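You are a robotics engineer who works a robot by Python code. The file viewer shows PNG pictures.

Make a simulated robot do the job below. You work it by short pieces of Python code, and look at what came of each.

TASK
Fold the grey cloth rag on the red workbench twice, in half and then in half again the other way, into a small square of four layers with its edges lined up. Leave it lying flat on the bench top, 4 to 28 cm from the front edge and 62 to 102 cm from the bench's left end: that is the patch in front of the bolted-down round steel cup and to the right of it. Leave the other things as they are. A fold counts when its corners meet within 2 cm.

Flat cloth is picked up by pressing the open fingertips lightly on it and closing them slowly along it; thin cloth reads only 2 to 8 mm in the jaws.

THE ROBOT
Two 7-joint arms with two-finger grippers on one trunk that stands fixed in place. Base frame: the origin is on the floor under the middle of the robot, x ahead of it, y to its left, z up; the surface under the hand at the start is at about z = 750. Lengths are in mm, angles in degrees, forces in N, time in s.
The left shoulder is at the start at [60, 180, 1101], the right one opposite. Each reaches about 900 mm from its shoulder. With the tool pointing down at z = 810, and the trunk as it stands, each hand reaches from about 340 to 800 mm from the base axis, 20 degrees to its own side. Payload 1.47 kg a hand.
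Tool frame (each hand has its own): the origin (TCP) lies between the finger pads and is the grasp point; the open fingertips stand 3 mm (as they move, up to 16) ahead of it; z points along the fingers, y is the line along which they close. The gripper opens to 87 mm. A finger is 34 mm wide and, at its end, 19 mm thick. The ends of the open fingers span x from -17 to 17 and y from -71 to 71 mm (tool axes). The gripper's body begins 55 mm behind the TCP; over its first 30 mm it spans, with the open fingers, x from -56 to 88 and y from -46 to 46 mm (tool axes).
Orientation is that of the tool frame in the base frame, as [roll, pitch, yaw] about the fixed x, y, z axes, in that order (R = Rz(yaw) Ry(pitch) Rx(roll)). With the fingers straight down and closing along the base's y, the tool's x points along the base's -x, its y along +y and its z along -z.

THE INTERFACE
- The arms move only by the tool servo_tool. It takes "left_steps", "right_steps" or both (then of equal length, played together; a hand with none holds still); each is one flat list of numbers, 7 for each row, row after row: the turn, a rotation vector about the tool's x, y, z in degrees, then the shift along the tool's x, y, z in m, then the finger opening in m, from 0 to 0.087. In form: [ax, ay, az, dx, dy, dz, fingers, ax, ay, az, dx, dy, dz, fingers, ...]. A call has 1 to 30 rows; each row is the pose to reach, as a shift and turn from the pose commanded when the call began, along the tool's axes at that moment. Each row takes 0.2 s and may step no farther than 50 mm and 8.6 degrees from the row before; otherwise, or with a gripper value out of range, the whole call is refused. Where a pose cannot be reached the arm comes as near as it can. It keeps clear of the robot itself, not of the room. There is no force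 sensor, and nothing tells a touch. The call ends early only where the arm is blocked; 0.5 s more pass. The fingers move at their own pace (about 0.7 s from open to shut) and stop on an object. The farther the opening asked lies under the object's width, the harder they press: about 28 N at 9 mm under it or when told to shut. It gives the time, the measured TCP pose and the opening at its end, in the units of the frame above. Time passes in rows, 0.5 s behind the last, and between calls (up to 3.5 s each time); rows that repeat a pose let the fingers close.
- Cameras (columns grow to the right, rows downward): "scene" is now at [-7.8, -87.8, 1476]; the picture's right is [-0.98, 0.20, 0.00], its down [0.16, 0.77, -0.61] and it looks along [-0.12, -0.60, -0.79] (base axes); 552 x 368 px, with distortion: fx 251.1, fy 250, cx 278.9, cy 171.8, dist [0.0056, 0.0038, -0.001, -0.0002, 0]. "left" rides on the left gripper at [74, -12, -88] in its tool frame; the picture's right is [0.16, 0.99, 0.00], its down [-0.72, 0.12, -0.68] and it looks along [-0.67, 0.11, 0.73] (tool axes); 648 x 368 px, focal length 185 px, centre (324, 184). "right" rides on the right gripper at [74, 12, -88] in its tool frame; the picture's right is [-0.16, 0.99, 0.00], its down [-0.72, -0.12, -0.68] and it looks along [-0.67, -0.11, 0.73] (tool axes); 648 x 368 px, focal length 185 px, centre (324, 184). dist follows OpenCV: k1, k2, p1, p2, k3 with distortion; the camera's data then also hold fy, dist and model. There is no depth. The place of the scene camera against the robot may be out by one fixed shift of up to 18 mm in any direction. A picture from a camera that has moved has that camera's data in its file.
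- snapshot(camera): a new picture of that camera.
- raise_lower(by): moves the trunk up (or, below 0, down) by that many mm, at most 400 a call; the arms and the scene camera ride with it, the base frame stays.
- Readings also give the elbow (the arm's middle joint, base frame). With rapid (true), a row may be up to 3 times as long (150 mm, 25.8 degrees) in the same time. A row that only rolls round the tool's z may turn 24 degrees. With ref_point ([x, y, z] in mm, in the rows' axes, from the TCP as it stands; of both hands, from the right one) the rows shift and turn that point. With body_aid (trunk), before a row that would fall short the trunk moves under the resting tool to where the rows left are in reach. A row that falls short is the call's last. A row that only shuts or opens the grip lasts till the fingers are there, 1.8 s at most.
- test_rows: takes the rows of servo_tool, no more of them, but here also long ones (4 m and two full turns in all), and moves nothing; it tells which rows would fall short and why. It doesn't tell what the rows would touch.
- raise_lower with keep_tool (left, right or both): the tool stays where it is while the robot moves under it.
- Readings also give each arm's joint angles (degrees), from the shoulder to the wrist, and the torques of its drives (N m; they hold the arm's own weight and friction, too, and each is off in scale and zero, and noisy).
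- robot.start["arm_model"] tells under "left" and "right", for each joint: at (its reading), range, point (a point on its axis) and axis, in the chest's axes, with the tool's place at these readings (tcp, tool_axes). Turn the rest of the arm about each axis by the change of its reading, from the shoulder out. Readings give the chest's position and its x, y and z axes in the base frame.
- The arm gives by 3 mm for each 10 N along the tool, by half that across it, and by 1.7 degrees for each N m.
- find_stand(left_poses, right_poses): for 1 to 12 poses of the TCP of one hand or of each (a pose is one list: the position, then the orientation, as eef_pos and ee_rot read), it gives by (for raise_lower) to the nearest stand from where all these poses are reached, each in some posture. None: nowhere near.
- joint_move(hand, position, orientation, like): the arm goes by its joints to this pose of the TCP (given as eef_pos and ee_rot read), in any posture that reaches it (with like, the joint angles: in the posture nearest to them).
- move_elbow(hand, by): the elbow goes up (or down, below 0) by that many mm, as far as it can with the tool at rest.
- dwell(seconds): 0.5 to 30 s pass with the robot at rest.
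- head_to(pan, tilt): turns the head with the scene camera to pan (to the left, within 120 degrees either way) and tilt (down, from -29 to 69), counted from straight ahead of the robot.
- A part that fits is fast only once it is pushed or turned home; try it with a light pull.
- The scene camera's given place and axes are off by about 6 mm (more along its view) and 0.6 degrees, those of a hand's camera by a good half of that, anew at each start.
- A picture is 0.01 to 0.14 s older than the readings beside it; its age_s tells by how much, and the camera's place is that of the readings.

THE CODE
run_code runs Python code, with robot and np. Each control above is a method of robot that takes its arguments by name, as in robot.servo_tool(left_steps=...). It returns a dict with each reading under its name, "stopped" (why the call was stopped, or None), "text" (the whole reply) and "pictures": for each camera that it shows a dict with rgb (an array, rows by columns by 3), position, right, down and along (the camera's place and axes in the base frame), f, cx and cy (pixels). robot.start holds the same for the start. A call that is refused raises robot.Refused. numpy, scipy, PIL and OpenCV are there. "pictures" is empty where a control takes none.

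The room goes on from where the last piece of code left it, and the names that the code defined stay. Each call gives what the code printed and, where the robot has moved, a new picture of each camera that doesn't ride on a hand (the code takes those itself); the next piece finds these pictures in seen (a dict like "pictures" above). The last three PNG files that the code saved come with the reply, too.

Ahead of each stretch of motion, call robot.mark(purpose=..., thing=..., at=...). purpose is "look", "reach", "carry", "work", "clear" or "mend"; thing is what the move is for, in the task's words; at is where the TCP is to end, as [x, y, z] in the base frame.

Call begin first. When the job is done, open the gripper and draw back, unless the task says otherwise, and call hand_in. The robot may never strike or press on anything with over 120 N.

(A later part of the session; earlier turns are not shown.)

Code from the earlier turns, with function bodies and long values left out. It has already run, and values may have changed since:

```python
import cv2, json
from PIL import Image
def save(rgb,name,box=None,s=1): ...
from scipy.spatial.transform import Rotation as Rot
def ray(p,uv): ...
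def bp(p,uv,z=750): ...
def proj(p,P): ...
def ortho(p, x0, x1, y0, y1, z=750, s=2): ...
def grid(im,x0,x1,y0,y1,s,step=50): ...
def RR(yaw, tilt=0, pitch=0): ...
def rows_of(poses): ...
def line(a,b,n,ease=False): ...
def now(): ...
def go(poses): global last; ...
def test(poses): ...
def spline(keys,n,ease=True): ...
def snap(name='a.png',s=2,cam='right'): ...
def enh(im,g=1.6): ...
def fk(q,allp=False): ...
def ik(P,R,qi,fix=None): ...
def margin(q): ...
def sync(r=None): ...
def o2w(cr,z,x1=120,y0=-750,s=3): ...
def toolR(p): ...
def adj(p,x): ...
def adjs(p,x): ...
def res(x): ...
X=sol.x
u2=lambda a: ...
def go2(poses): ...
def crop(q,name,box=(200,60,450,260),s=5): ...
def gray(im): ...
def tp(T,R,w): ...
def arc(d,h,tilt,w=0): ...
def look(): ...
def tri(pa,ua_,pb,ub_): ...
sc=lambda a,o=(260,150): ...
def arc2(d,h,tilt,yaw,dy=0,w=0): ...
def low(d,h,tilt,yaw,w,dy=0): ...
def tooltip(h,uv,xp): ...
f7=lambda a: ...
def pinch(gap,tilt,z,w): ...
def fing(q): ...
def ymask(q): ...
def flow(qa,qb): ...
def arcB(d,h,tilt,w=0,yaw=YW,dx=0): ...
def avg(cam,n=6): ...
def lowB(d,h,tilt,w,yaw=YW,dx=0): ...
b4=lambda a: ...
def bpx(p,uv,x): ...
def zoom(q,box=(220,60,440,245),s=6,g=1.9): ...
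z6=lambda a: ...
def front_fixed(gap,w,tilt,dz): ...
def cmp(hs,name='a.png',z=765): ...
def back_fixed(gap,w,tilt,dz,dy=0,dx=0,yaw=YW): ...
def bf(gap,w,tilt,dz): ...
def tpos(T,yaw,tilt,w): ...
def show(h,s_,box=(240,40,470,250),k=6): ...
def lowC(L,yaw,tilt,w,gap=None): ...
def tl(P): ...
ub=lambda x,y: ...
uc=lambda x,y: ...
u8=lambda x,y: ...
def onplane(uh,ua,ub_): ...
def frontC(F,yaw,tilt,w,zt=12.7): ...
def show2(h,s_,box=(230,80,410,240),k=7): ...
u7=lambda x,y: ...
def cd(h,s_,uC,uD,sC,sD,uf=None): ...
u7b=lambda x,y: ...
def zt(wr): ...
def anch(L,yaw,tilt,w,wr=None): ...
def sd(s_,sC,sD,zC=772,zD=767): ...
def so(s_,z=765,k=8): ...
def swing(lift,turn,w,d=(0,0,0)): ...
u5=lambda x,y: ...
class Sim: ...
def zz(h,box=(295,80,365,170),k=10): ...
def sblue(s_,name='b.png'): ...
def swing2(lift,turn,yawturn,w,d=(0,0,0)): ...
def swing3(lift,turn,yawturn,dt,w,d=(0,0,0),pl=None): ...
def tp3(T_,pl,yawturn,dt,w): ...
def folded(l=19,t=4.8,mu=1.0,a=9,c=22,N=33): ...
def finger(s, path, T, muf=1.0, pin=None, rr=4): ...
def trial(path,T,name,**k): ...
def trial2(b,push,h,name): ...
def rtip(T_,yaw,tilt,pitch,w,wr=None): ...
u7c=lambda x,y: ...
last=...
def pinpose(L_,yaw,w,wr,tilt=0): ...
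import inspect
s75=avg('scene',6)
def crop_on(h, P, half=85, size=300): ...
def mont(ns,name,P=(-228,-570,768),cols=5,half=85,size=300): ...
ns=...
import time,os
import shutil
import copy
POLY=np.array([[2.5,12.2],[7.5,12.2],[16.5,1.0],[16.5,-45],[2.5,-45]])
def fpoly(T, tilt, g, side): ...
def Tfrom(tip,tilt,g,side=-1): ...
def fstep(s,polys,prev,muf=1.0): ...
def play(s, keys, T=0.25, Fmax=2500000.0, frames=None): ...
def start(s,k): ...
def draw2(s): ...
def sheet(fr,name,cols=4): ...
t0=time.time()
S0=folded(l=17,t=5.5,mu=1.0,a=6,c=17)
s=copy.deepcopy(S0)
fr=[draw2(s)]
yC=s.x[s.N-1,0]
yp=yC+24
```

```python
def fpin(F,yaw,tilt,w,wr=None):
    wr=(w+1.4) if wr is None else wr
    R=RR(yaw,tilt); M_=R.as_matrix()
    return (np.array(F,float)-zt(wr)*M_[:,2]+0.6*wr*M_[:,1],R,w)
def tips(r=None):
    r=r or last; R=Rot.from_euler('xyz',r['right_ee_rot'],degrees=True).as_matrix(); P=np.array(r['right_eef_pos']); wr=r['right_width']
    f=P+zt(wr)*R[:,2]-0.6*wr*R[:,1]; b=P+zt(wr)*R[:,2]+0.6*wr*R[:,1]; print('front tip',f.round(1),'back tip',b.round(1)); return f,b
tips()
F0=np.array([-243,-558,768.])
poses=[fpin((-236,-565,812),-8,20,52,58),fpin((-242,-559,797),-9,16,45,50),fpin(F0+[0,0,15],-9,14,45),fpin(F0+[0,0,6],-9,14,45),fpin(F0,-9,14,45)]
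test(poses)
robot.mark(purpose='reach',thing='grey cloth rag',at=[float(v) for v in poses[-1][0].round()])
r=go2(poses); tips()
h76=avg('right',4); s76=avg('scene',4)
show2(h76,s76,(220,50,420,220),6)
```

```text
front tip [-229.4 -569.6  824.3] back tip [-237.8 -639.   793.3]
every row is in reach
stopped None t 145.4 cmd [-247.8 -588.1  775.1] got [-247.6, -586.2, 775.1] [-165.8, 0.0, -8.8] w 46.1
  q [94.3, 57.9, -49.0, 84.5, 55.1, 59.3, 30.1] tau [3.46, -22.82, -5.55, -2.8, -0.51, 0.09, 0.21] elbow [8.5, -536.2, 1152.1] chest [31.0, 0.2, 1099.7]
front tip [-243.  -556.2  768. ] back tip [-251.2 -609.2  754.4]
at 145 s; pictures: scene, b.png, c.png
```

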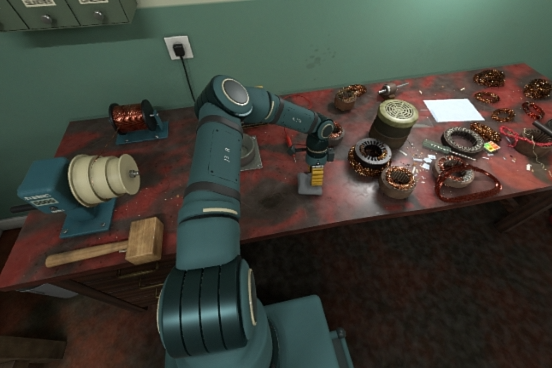

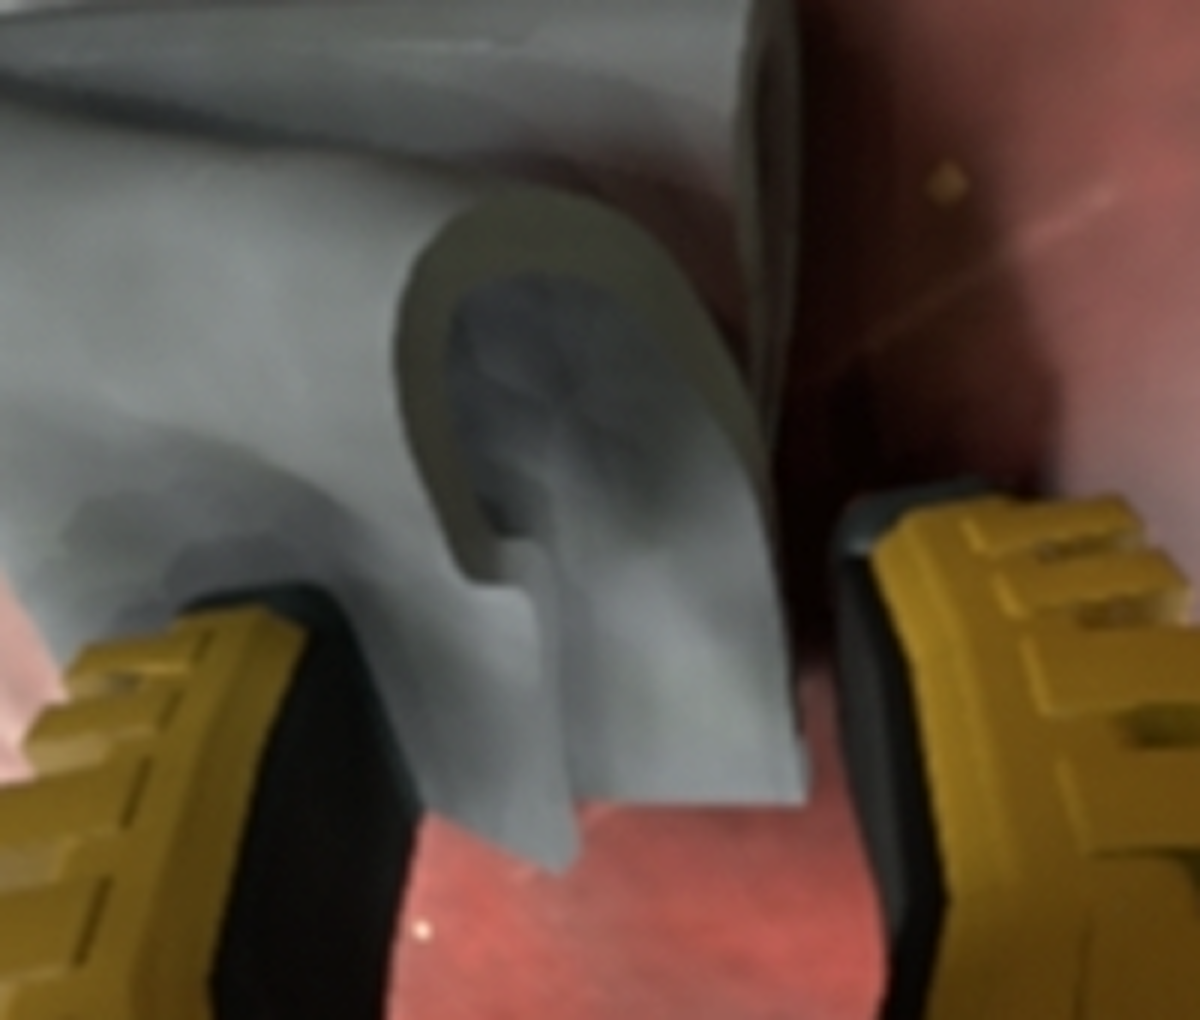

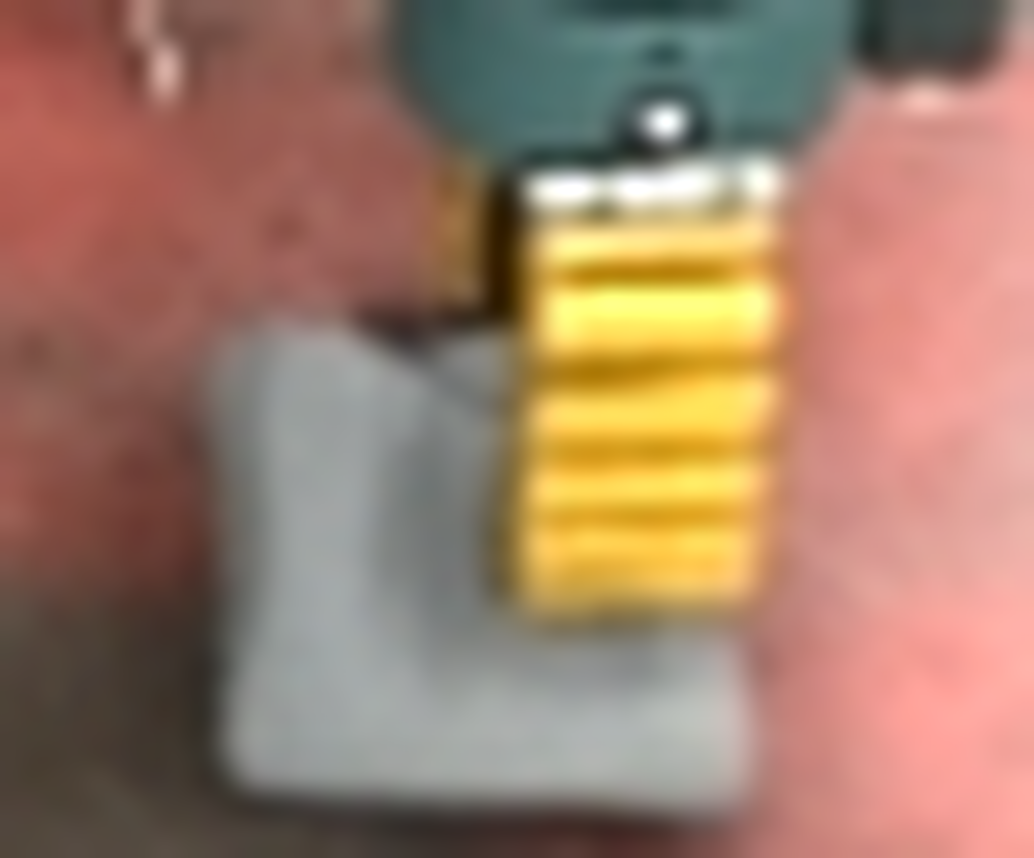

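```python
seq=[(41,14,46.2),(37.5,15,42.3),(34,16.5,38.8),(30.5,18,35.3),(27,18,31.8),(27,16.5,28.3)]
poses=[fpin(F0,-9,t,w,wr) for w,t,wr in seq]
robot.mark(purpose='reach',thing='grey cloth rag',at=[float(v) for v in poses[-1][0].round()])
r=go2(poses); tips()
h77=avg('right',4); s77=avg('scene',4)
show2(h77,s77,(220,50,420,220),6)
```

```text
stopped None t 147.6 cmd [-246.3 -578.5  778.4] got [-245.6, -578.8, 778.8] [-163.5, 0.0, -8.8] w 28.3
  q [94.0, 58.1, -49.7, 84.7, 53.2, 60.9, 30.9] tau [4.44, -22.31, -5.88, -3.24, -0.68, 0.38, 0.19] elbow [7.1, -537.6, 1151.4] chest [31.1, 0.2, 1099.7]
front tip [-242.4 -558.3  768.4] back tip [-247.4 -590.4  758.8]
at 148 s; pictures: scene, b.png, c.png
```

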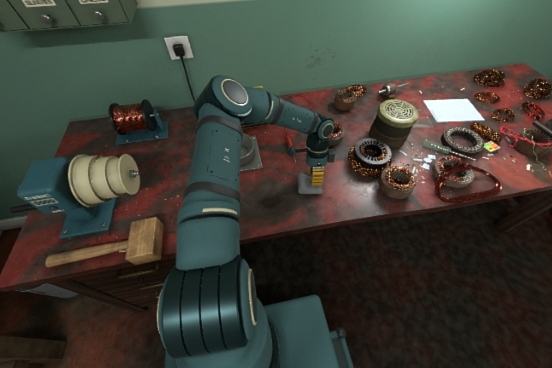

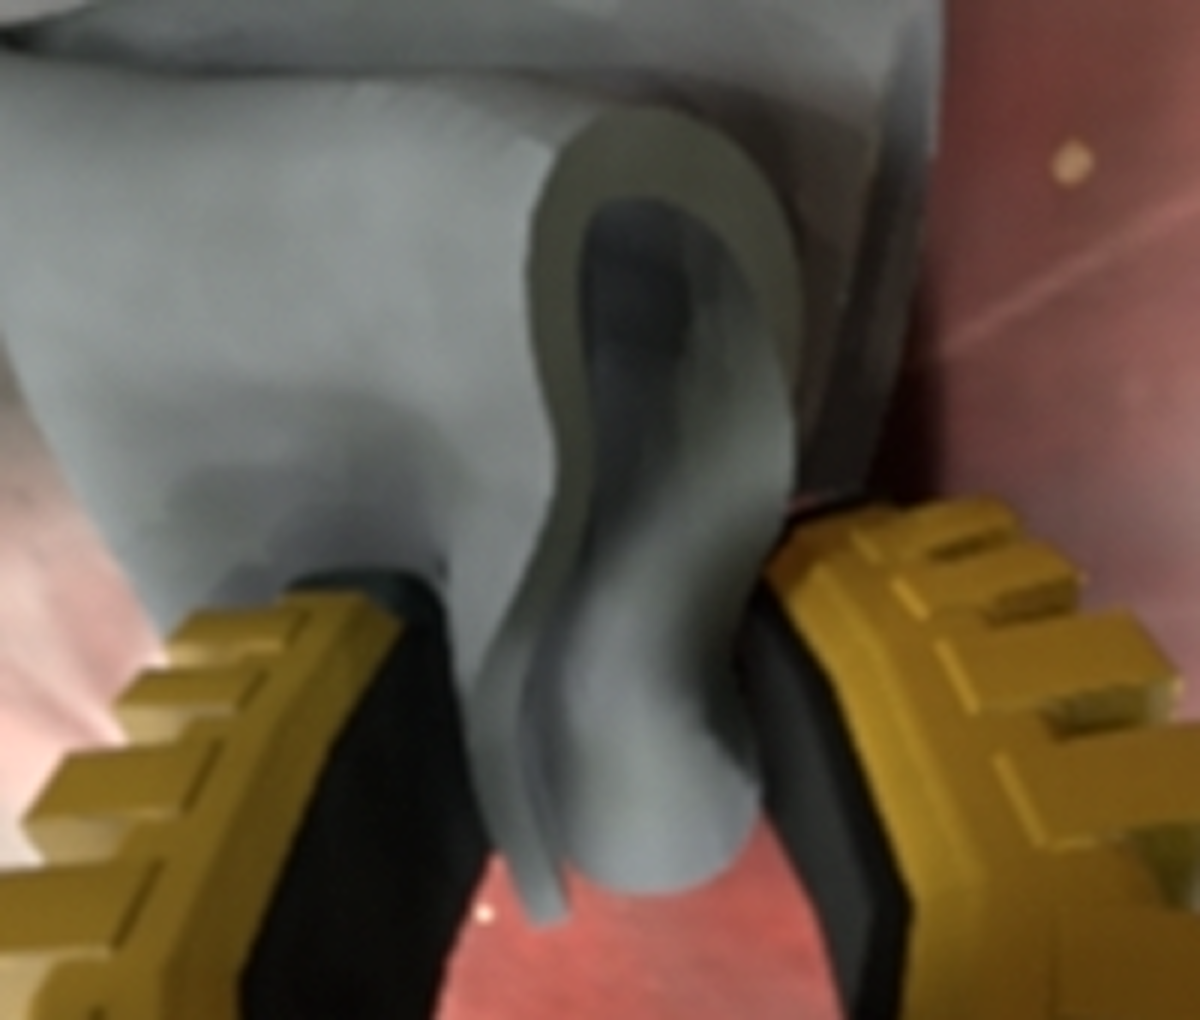

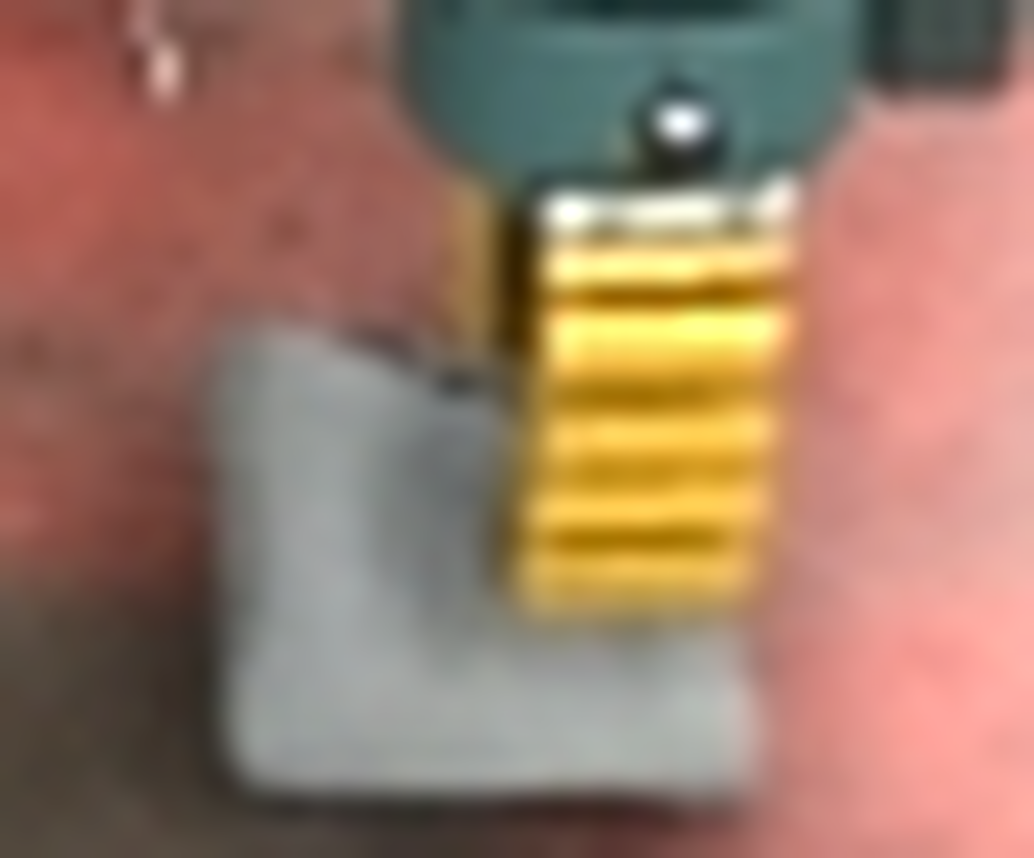

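```python
seq=[(23.5,15,28.3),(20,13.5,24.8),(16.5,12,21.3),(13,10,17.8),(9,8,14.5),(0,8,12),(0,8,11),(0,8,11)]
poses=[fpin(F0,-9,t,w,wr) for w,t,wr in seq]
robot.mark(purpose='reach',thing='grey cloth rag',at=[float(v) for v in poses[-1][0].round()])
r=go2(poses); tips()
h78=avg('right',4); s78=avg('scene',4)
show2(h78,s78,(220,50,420,220),6)
```

```text
stopped None t 149.3 cmd [-244.4 -566.6  782.6] got [-244.3, -568.4, 781.3] [-172.0, 0.1, -9.0] w 6.5
  q [94.1, 53.2, -47.3, 94.3, 61.6, 51.7, 20.6] tau [4.84, -20.83, -5.28, -2.35, -0.46, 0.05, 0.13] elbow [11.6, -534.4, 1181.4] chest [31.1, 0.2, 1100.1]
front tip [-243.4 -562.5  766.6] back tip [-244.6 -570.1  765.5]
at 149 s; pictures: scene, b.png, c.png
```

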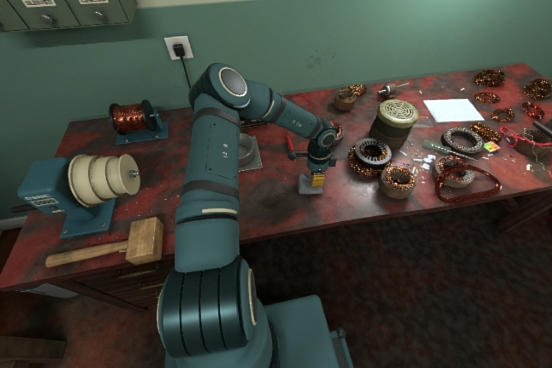

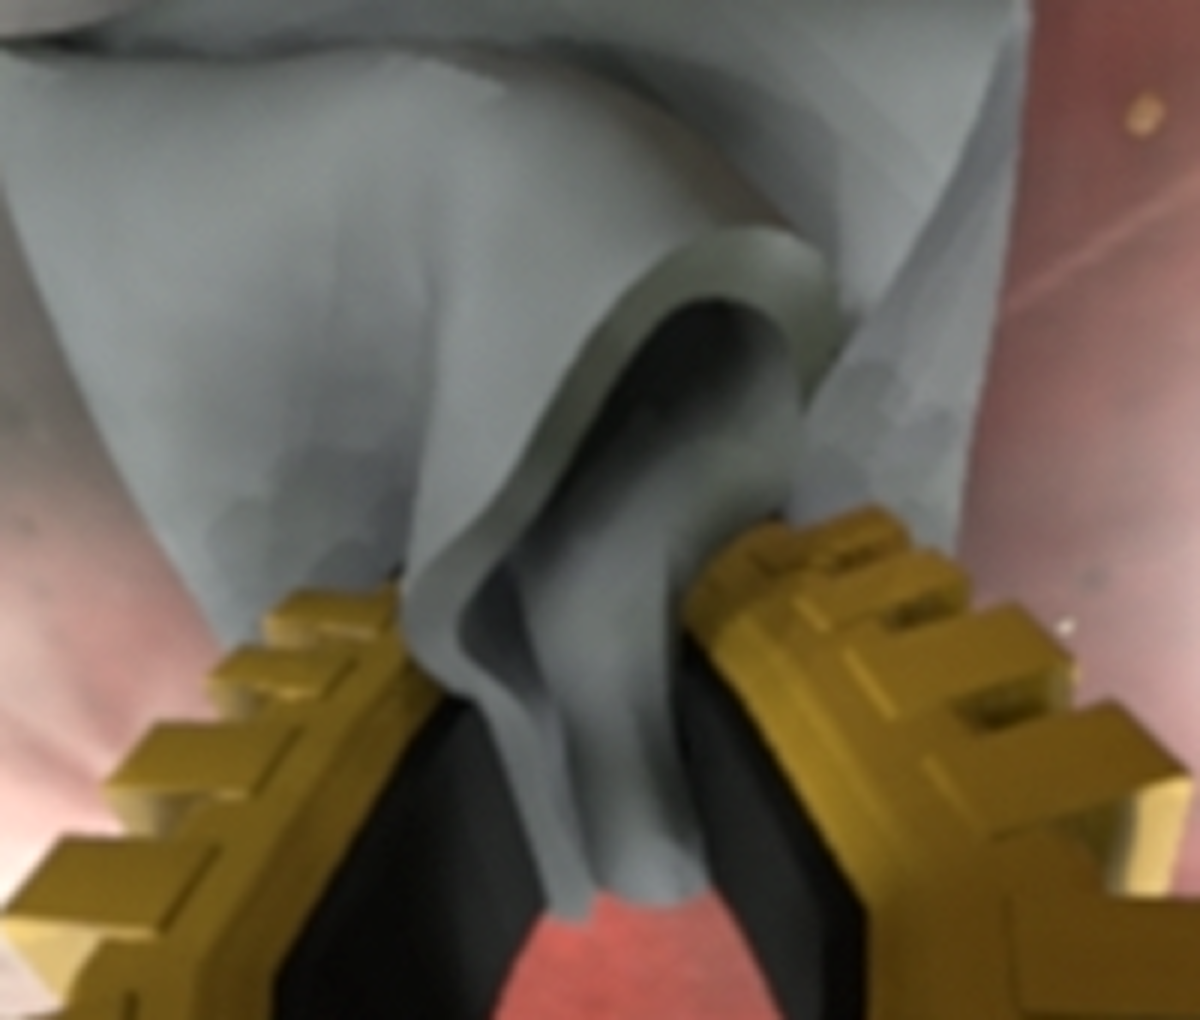

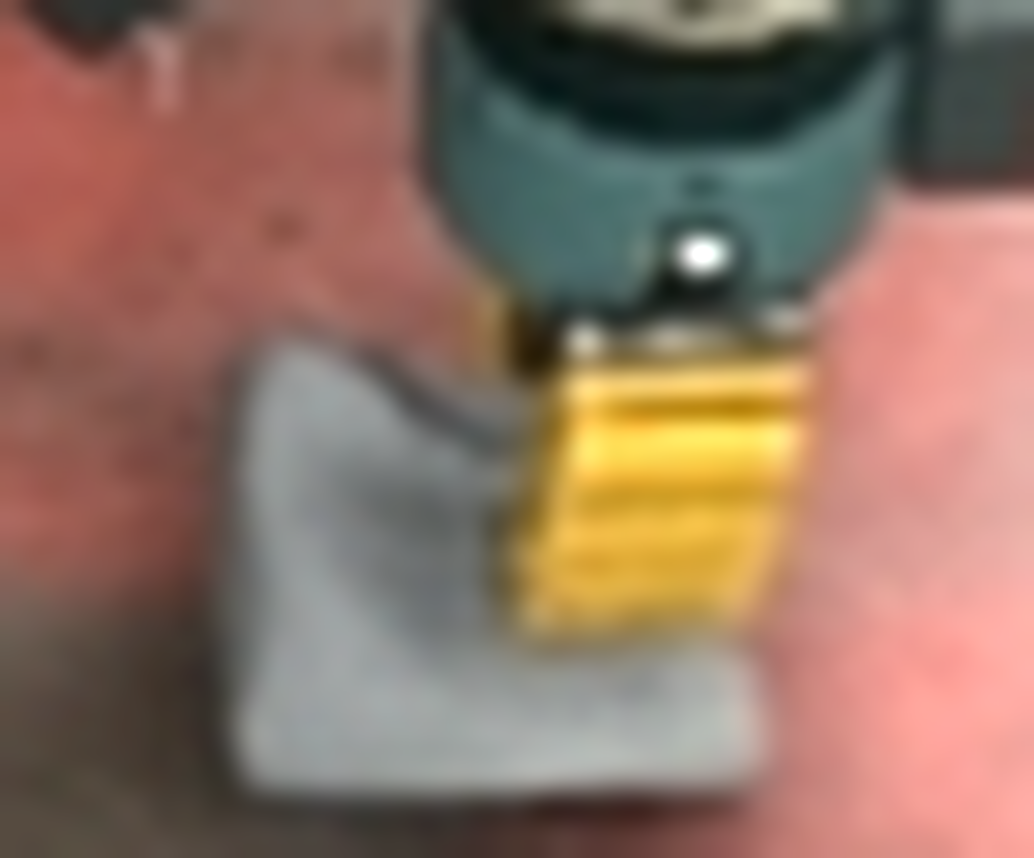

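```python
seq=[((-244.2,-565,776),12),((-244.4,-566,784),18),((-244.6,-567,792),24),((-244.8,-568,800),30),((-245,-569,807),36)]
poses=[tpos(T,-9,t,0) for T,t in seq]
test(poses)
robot.mark(purpose='work',thing='grey cloth rag',at=[float(v) for v in poses[-1][0].round()])
r=go2(poses); tips()
h79=avg('right',4); s79=avg('scene',4)
show2(h79,s79,(200,10,440,210),5)
```

```text
every row is in reach
stopped None t 150.8 cmd [-246.2 -576.5  817.5] got [-246.5, -576.1, 818.0] [-143.6, 0.1, -9.4] w 5.9
  q [95.1, 63.2, -54.4, 70.0, 39.6, 83.5, 41.6] tau [4.9, -23.89, -5.19, -2.38, -0.88, 0.5, 0.11] elbow [2.7, -541.2, 1122.8] chest [31.1, 0.3, 1100.1]
front tip [-244.6 -564.3  807.8] back tip [-245.5 -569.9  803.6]
at 151 s; pictures: scene, b.png, c.png
```

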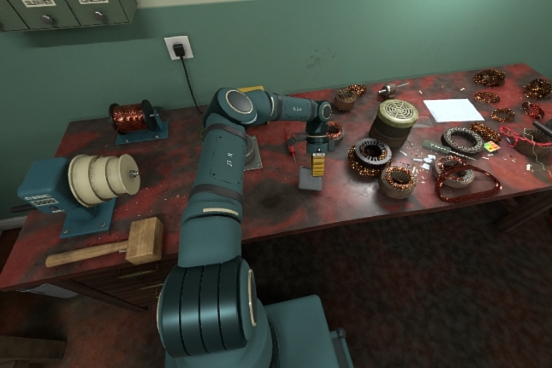

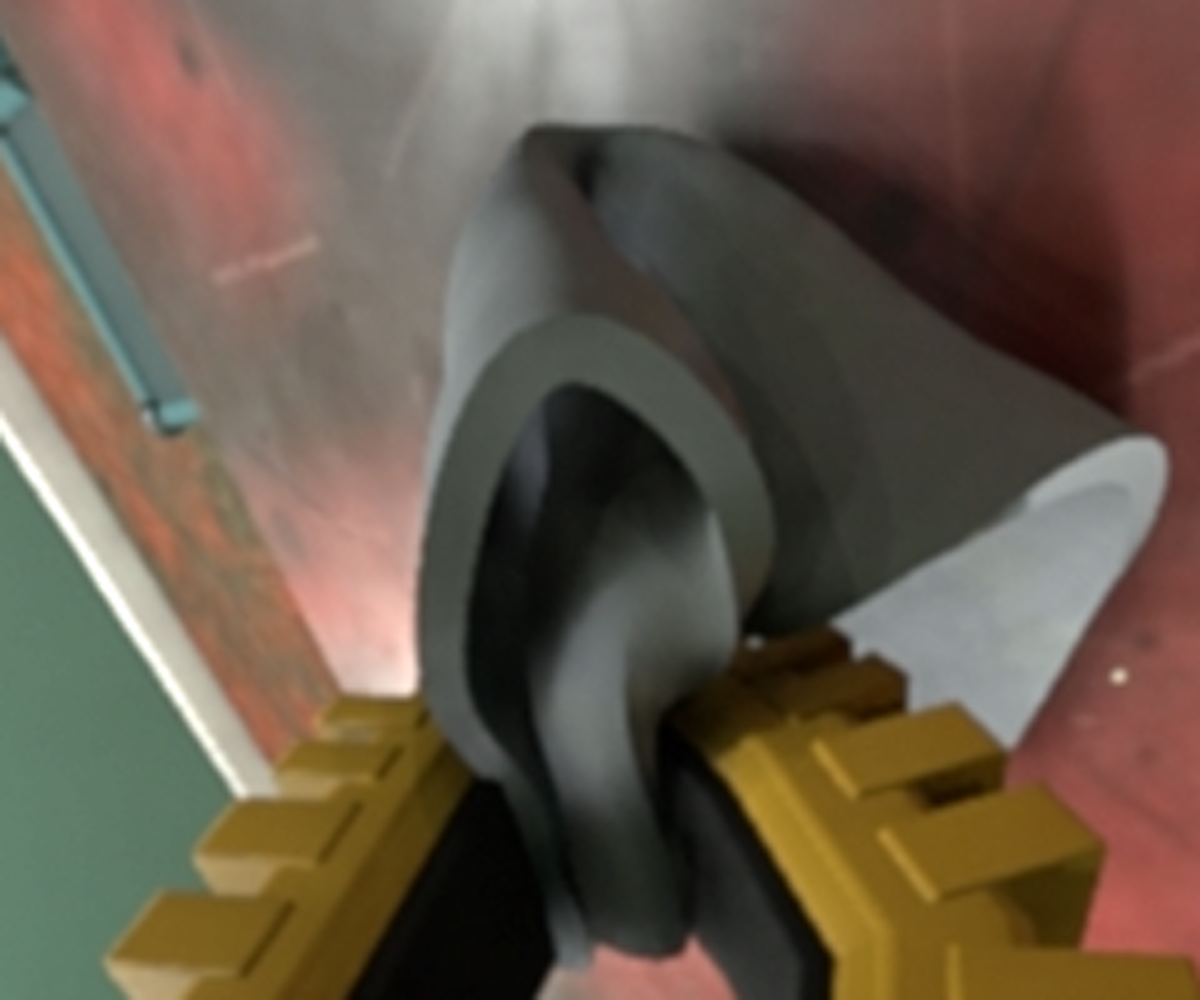

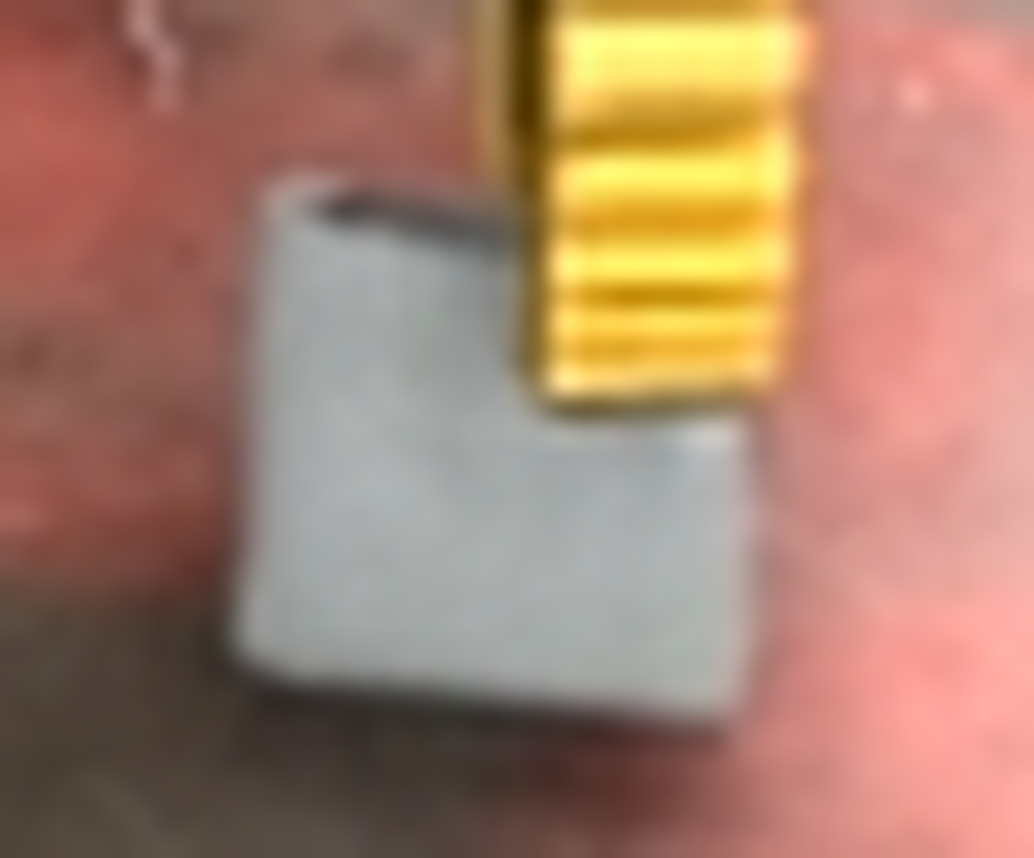

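```python
ub=lambda x,y,x0=200,y0=10,k=5:(x0+(x+.5)/k-.5,y0+(y+.5)/k-.5)
H_=adj(h79,X); S_=adjs(s79,X[7:13])
for p in [(1012,745),(1060,665),(1110,590),(1150,525)]:
    print(p,[bp(H_,ub(*p),z).round(1)[0] for z in (754,760,768)])
print('apex',[bp(H_,ub(560,128),z).round(1)[0] for z in (760,770,780)])
print('apex tri',tri(H_,ub(545,135),S_,uc(245,655)))
print('nose right',[bp(S_,uc(735,712),z).round(1)[0] for z in (760,765,770)],'before',[bp(adjs(s75,X[7:13]),uc(735,800),z).round(1)[0] for z in (760,765,770)])
print('nose left',[bp(S_,uc(260,675),z).round(1)[0] for z in (760,765,770)],'before',[bp(adjs(s75,X[7:13]),uc(245,785),z).round(1)[0] for z in (760,765,770)])
# C in the tool frame
R=Rot.from_euler('xyz',last['right_ee_rot'],degrees=True).as_matrix(); P=np.array(last['right_eef_pos'])
o=R.T@(np.array(H_['position'])-P); d=R.T@ray(H_,ub(572,965))[0]
for xx in (-16,-20,-24): print(xx,(o+d*(xx-o[0])/d[0]).round(1))
Image.fromarray(cv2.resize(enh(h79['rgb'],1.4),None,fx=2.2,fy=2.2,interpolation=cv2.INTER_CUBIC)).save('a.png')
```

```text
(1012, 745) [array([-275.4, -599.2,  754. ]), array([-271.2, -601.4,  760. ]), array([-265.7, -604.3,  768. ])]
(1060, 665) [array([-260.7, -606.4,  754. ]), array([-257.2, -608.3,  760. ]), array([-252.6, -610.7,  768. ])]
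(1110, 590) [array([-249.1, -612.8,  754. ]), array([-246.2, -614.3,  760. ]), array([-242.3, -616.4,  768. ])]
(1150, 525) [array([-240.5, -617.1,  754. ]), array([-238. , -618.5,  760. ]), array([-234.6, -620.2,  768. ])]
apex [array([-181.8, -546.5,  760. ]), array([-182.2, -554.8,  770. ]), array([-182.7, -563. ,  780. ])]
apex tri (array([-182.08, -551.06,  768.59]), np.float64(0.3261964759346913))
nose right [array([-256.5, -529.9,  760. ]), array([-254.8, -526.8,  765. ]), array([-253.1, -523.7,  770. ])] before [array([-251.3, -514. ,  760. ]), array([-249.6, -511.1,  765. ]), array([-247.9, -508.1,  770. ])]
nose left [array([-185.3, -552.4,  760. ]), array([-184.1, -549.2,  765. ]), array([-182.9, -546. ,  770. ])] before [array([-177.5, -532.8,  760. ]), array([-176.4, -529.7,  765. ]), array([-175.2, -526.6,  770. ])]
-16 [-16.   -8.2  -8.6]
-20 [-20.   -9.1  -5. ]
-24 [-24.   -9.9  -1.4]
at 151 s; pictures: a.png
```

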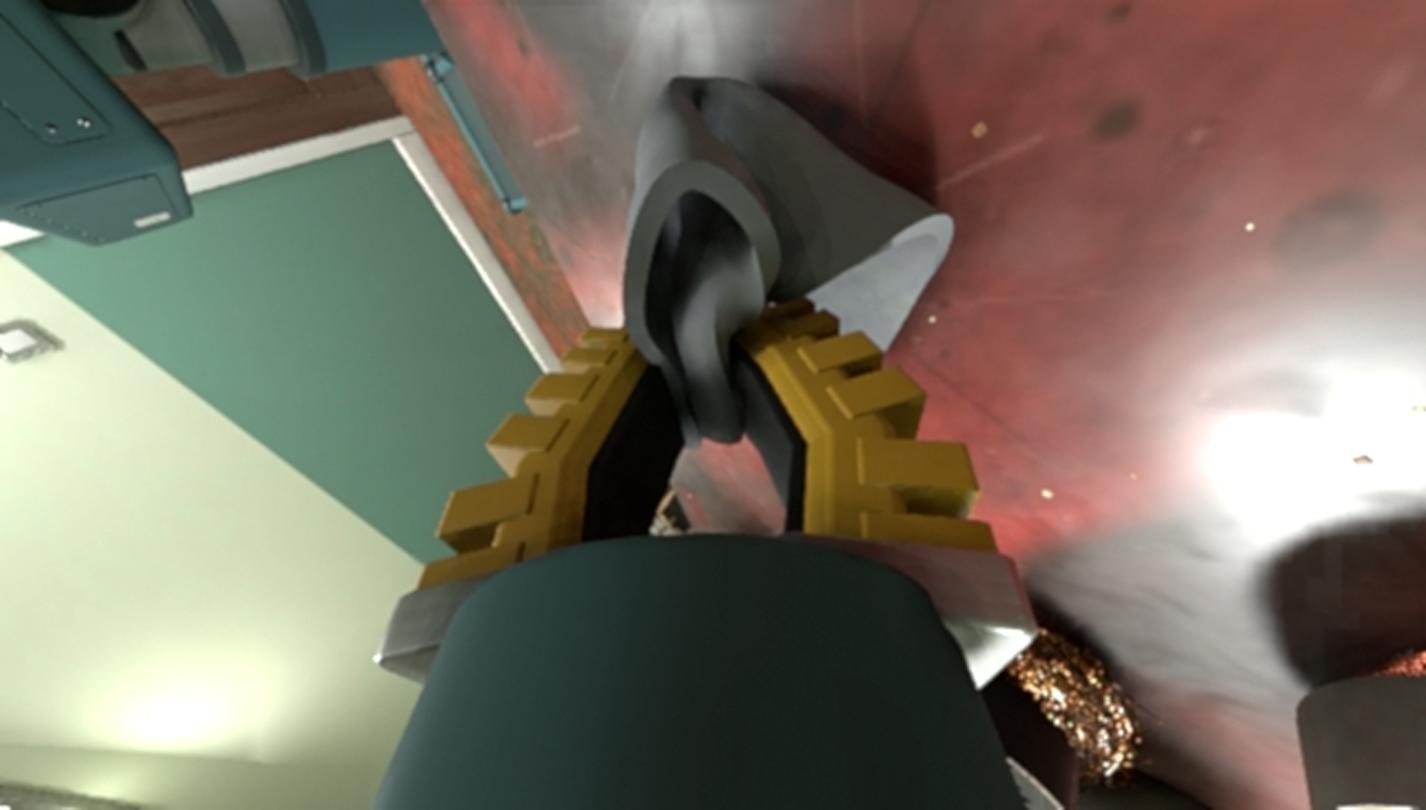

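```python
seq=[((-245.3,-571,812),40),((-246,-576,805),45),((-247,-581,796),50),((-248,-584,788),53),((-248,-585,783),55)]
poses=[tpos(T,-9,t,0) for T,t in seq]
rr_=test(poses)
if 'every row is in reach' in rr_['text']:
    robot.mark(purpose='work',thing='grey cloth rag',at=[float(v) for v in poses[-1][0].round()])
    r=go2(poses); tips()
    h80=avg('right',4); s80=avg('scene',4)
    show2(h80,s80,(200,10,440,210),5)
```

```text
every row is in reach
stopped None t 152.2 cmd [-249.7 -595.5  790.5] got [-250.0, -596.8, 790.2] [-125.0, 0.0, -8.7] w 6.3
  q [106.3, 79.3, -52.1, 33.3, 34.1, 110.5, 53.2] tau [5.79, -25.75, -2.73, -2.82, -0.9, 0.93, 0.14] elbow [-70.6, -515.6, 1025.9] chest [31.0, 0.2, 1100.1]
front tip [-247.8 -582.2  784.5] back tip [-248.4 -586.5  778.3]
at 152 s; pictures: scene, b.png, c.png
```

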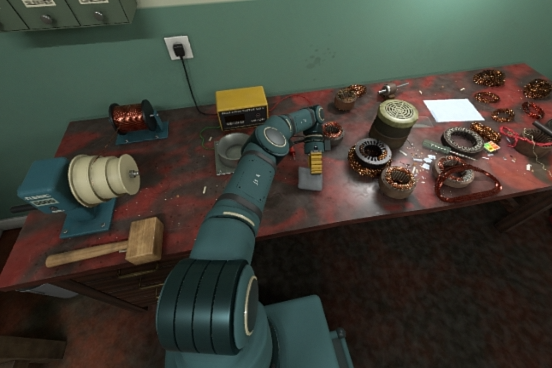

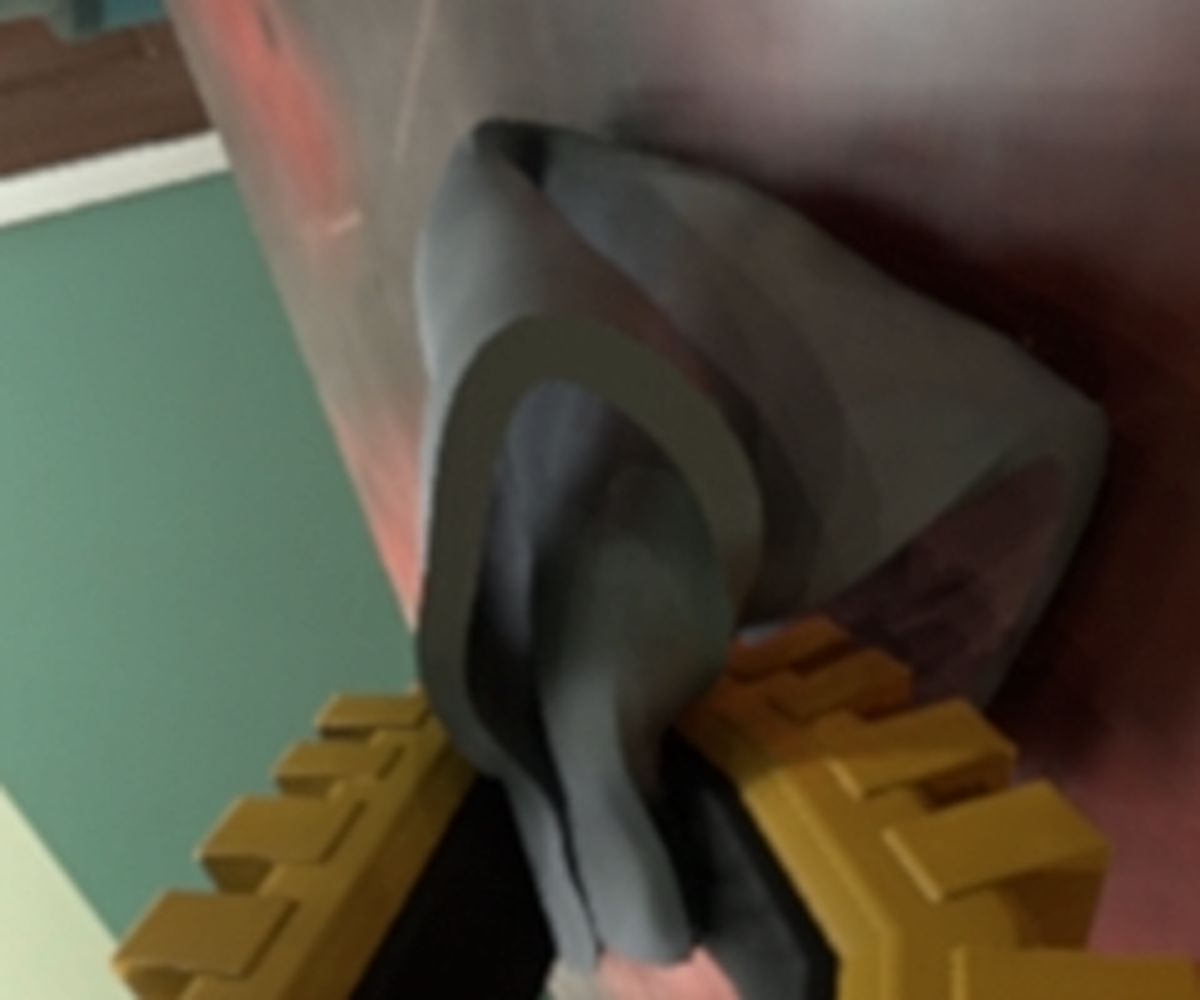

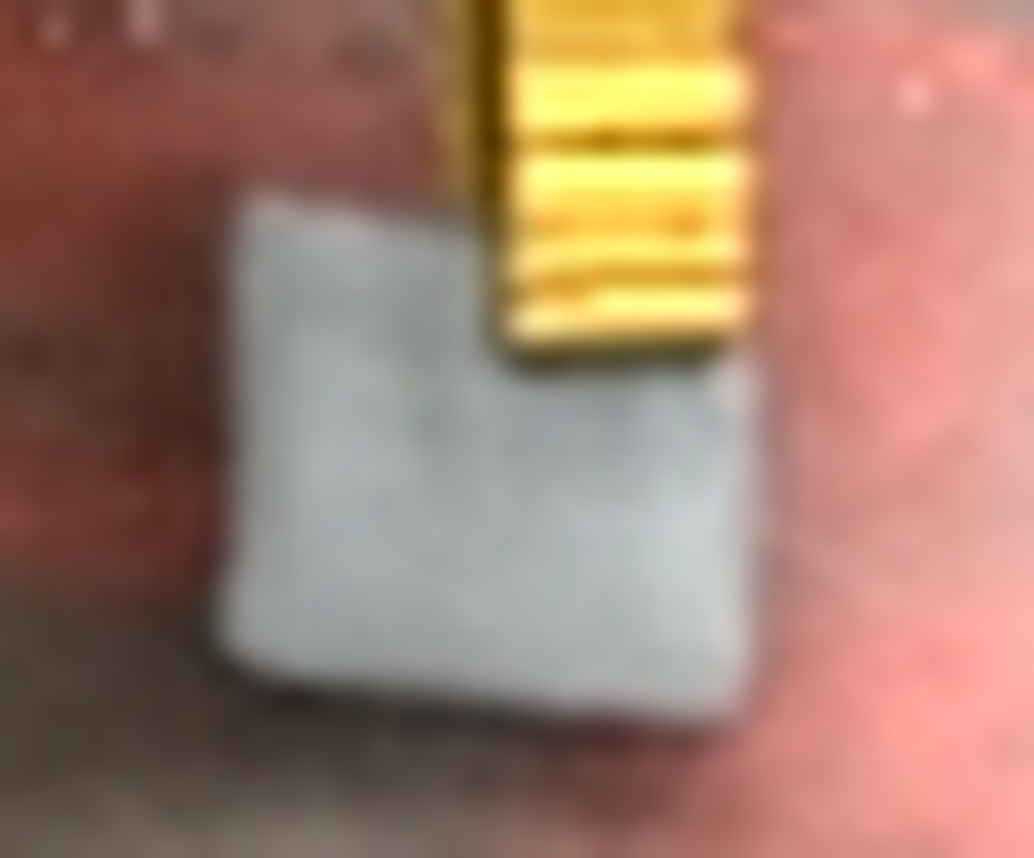

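```python
L0=np.array([-248.2,-585.8,778.])
seq=[(10,55,6.5,0),(16,54,11,0),(22,52,17,1),(29,50,23,2),(36,48,30,3),(36,47,37.3,4)]
poses=[anch(L0+np.array([-0.16,-0.99,-0.7])*d,-9,t,w,wr) for w,t,wr,d in seq]
robot.mark(purpose='clear',thing='grey cloth rag',at=[float(v) for v in poses[-1][0].round()])
r=go2(poses); tips()
h81=avg('right',4); s81=avg('scene',4)
show2(h81,s81,(200,10,440,210),5)
```

```text
stopped None t 153.8 cmd [-248.2 -585.8  802. ] got [-247.2, -585.3, 802.3] [-133.1, 0.2, -9.1] w 38.0
  q [99.7, 70.9, -52.9, 54.0, 35.3, 96.3, 47.5] tau [5.06, -24.63, -4.6, -3.07, -1.05, 0.83, 0.14] elbow [-28.6, -533.9, 1077.1] chest [31.2, 0.4, 1100.1]
front tip [-243.  -558.9  808.5] back tip [-248.  -589.7  775.2]
at 154 s; pictures: scene, b.png, c.png
```

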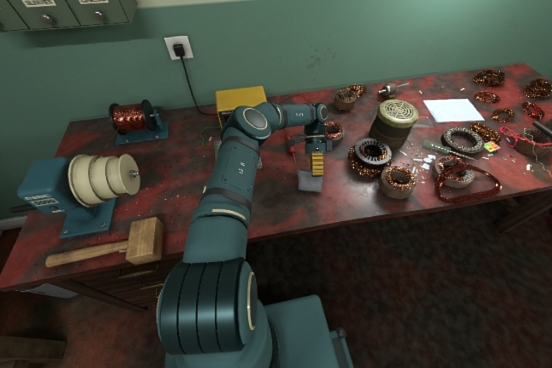

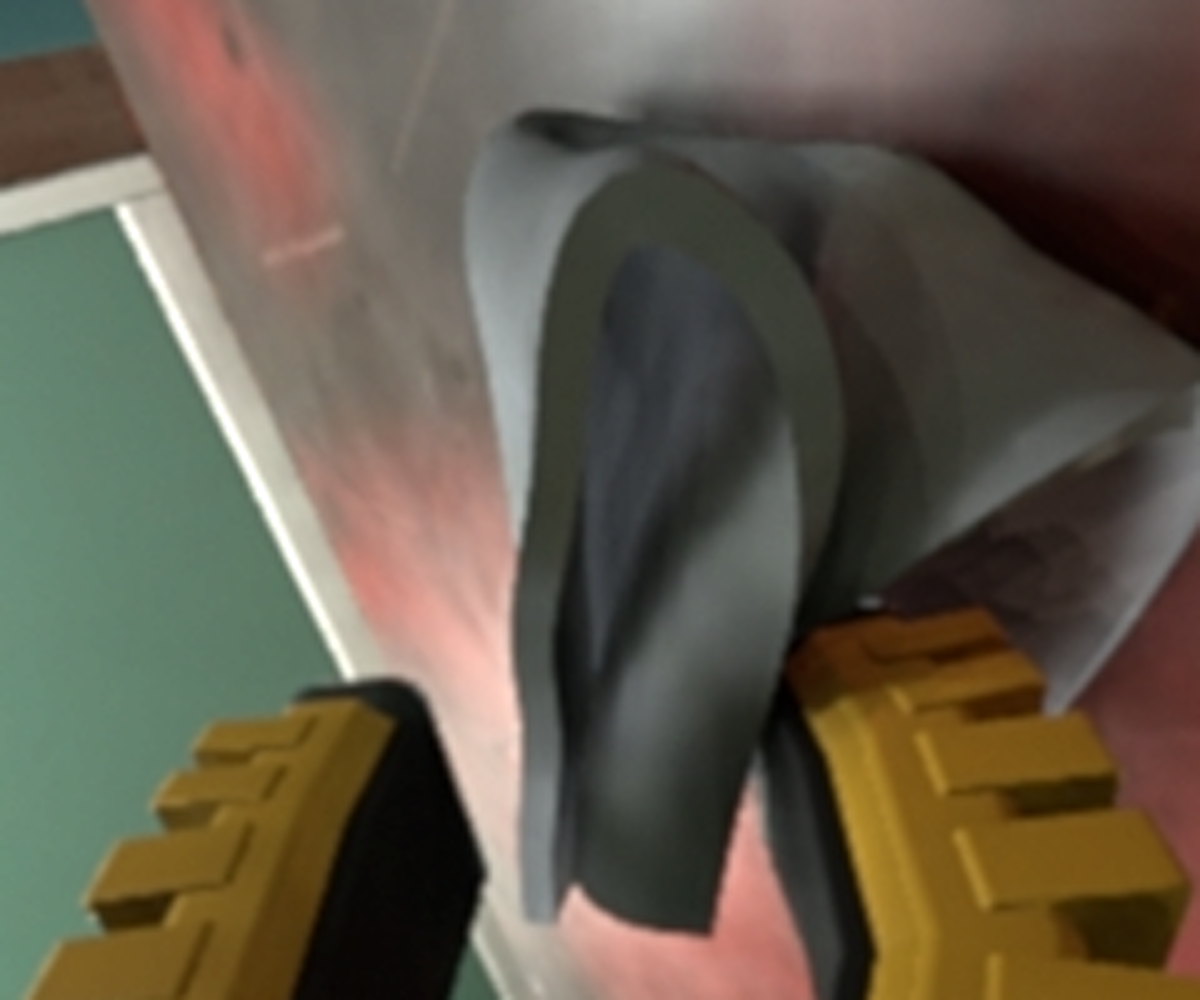

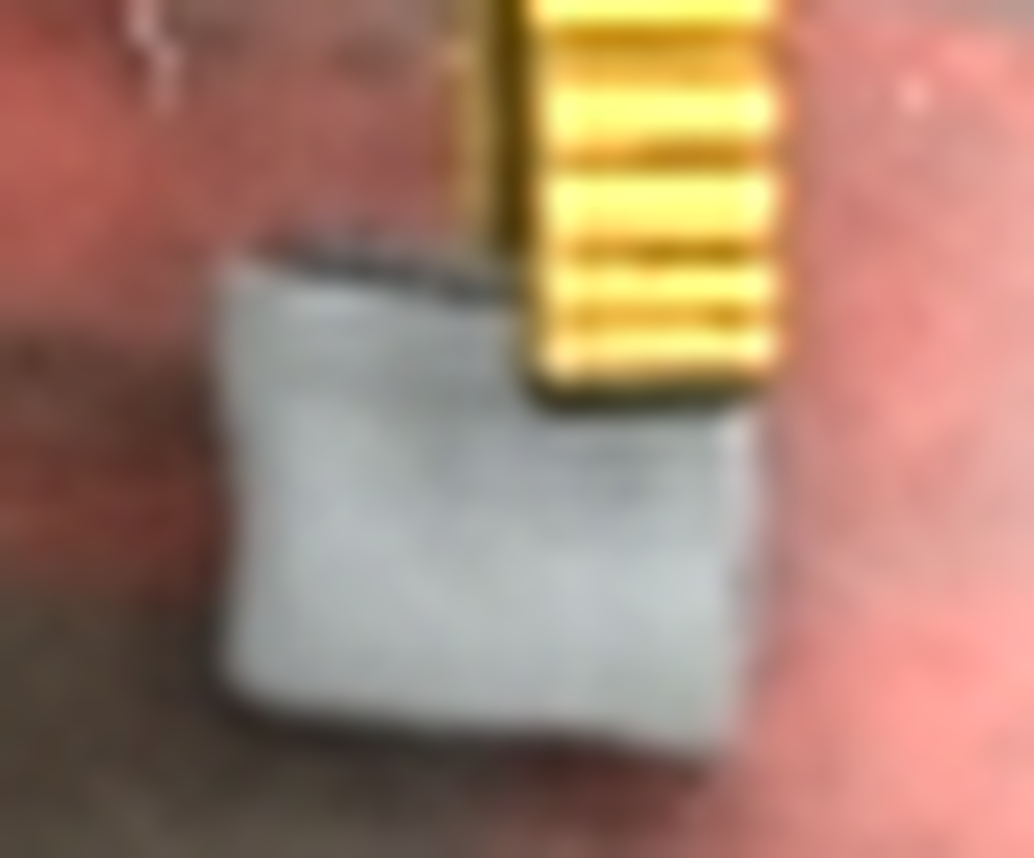

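```python
seq=[((-249.5,-594,771),45,40,37.5),((-250.5,-600,767),42,45,41),((-252,-608,764),39,50,46),((-253.5,-617,763),36,55,51),((-254,-627,766),33,60,56),((-253,-636,778),31,64,61),((-250,-644,792),30,64,65.3)]
poses=[anch(L,-9,t,w,wr) for L,t,w,wr in seq]
robot.mark(purpose='clear',thing='grey cloth rag',at=[float(v) for v in poses[-1][0].round()])
r=go2(poses); tips()
h82=avg('right',6); s82=avg('scene',6)
show2(h82,s82,(220,30,400,190),7)
```

```text
stopped None t 155.6 cmd [-245.5 -615.7  820.7] got [-244.7, -616.5, 822.4] [-149.9, 0.0, -9.1] w 65.0
  q [95.8, 62.2, -53.9, 65.5, 42.7, 82.9, 43.7] tau [5.15, -24.05, -5.85, -3.04, -0.95, 0.61, 0.22] elbow [-4.9, -539.2, 1122.5] chest [30.2, -0.3, 1097.0]
front tip [-238.5 -577.9  832.8] back tip [-249.2 -644.6  793.7]
at 156 s; pictures: scene, b.png, c.png
```

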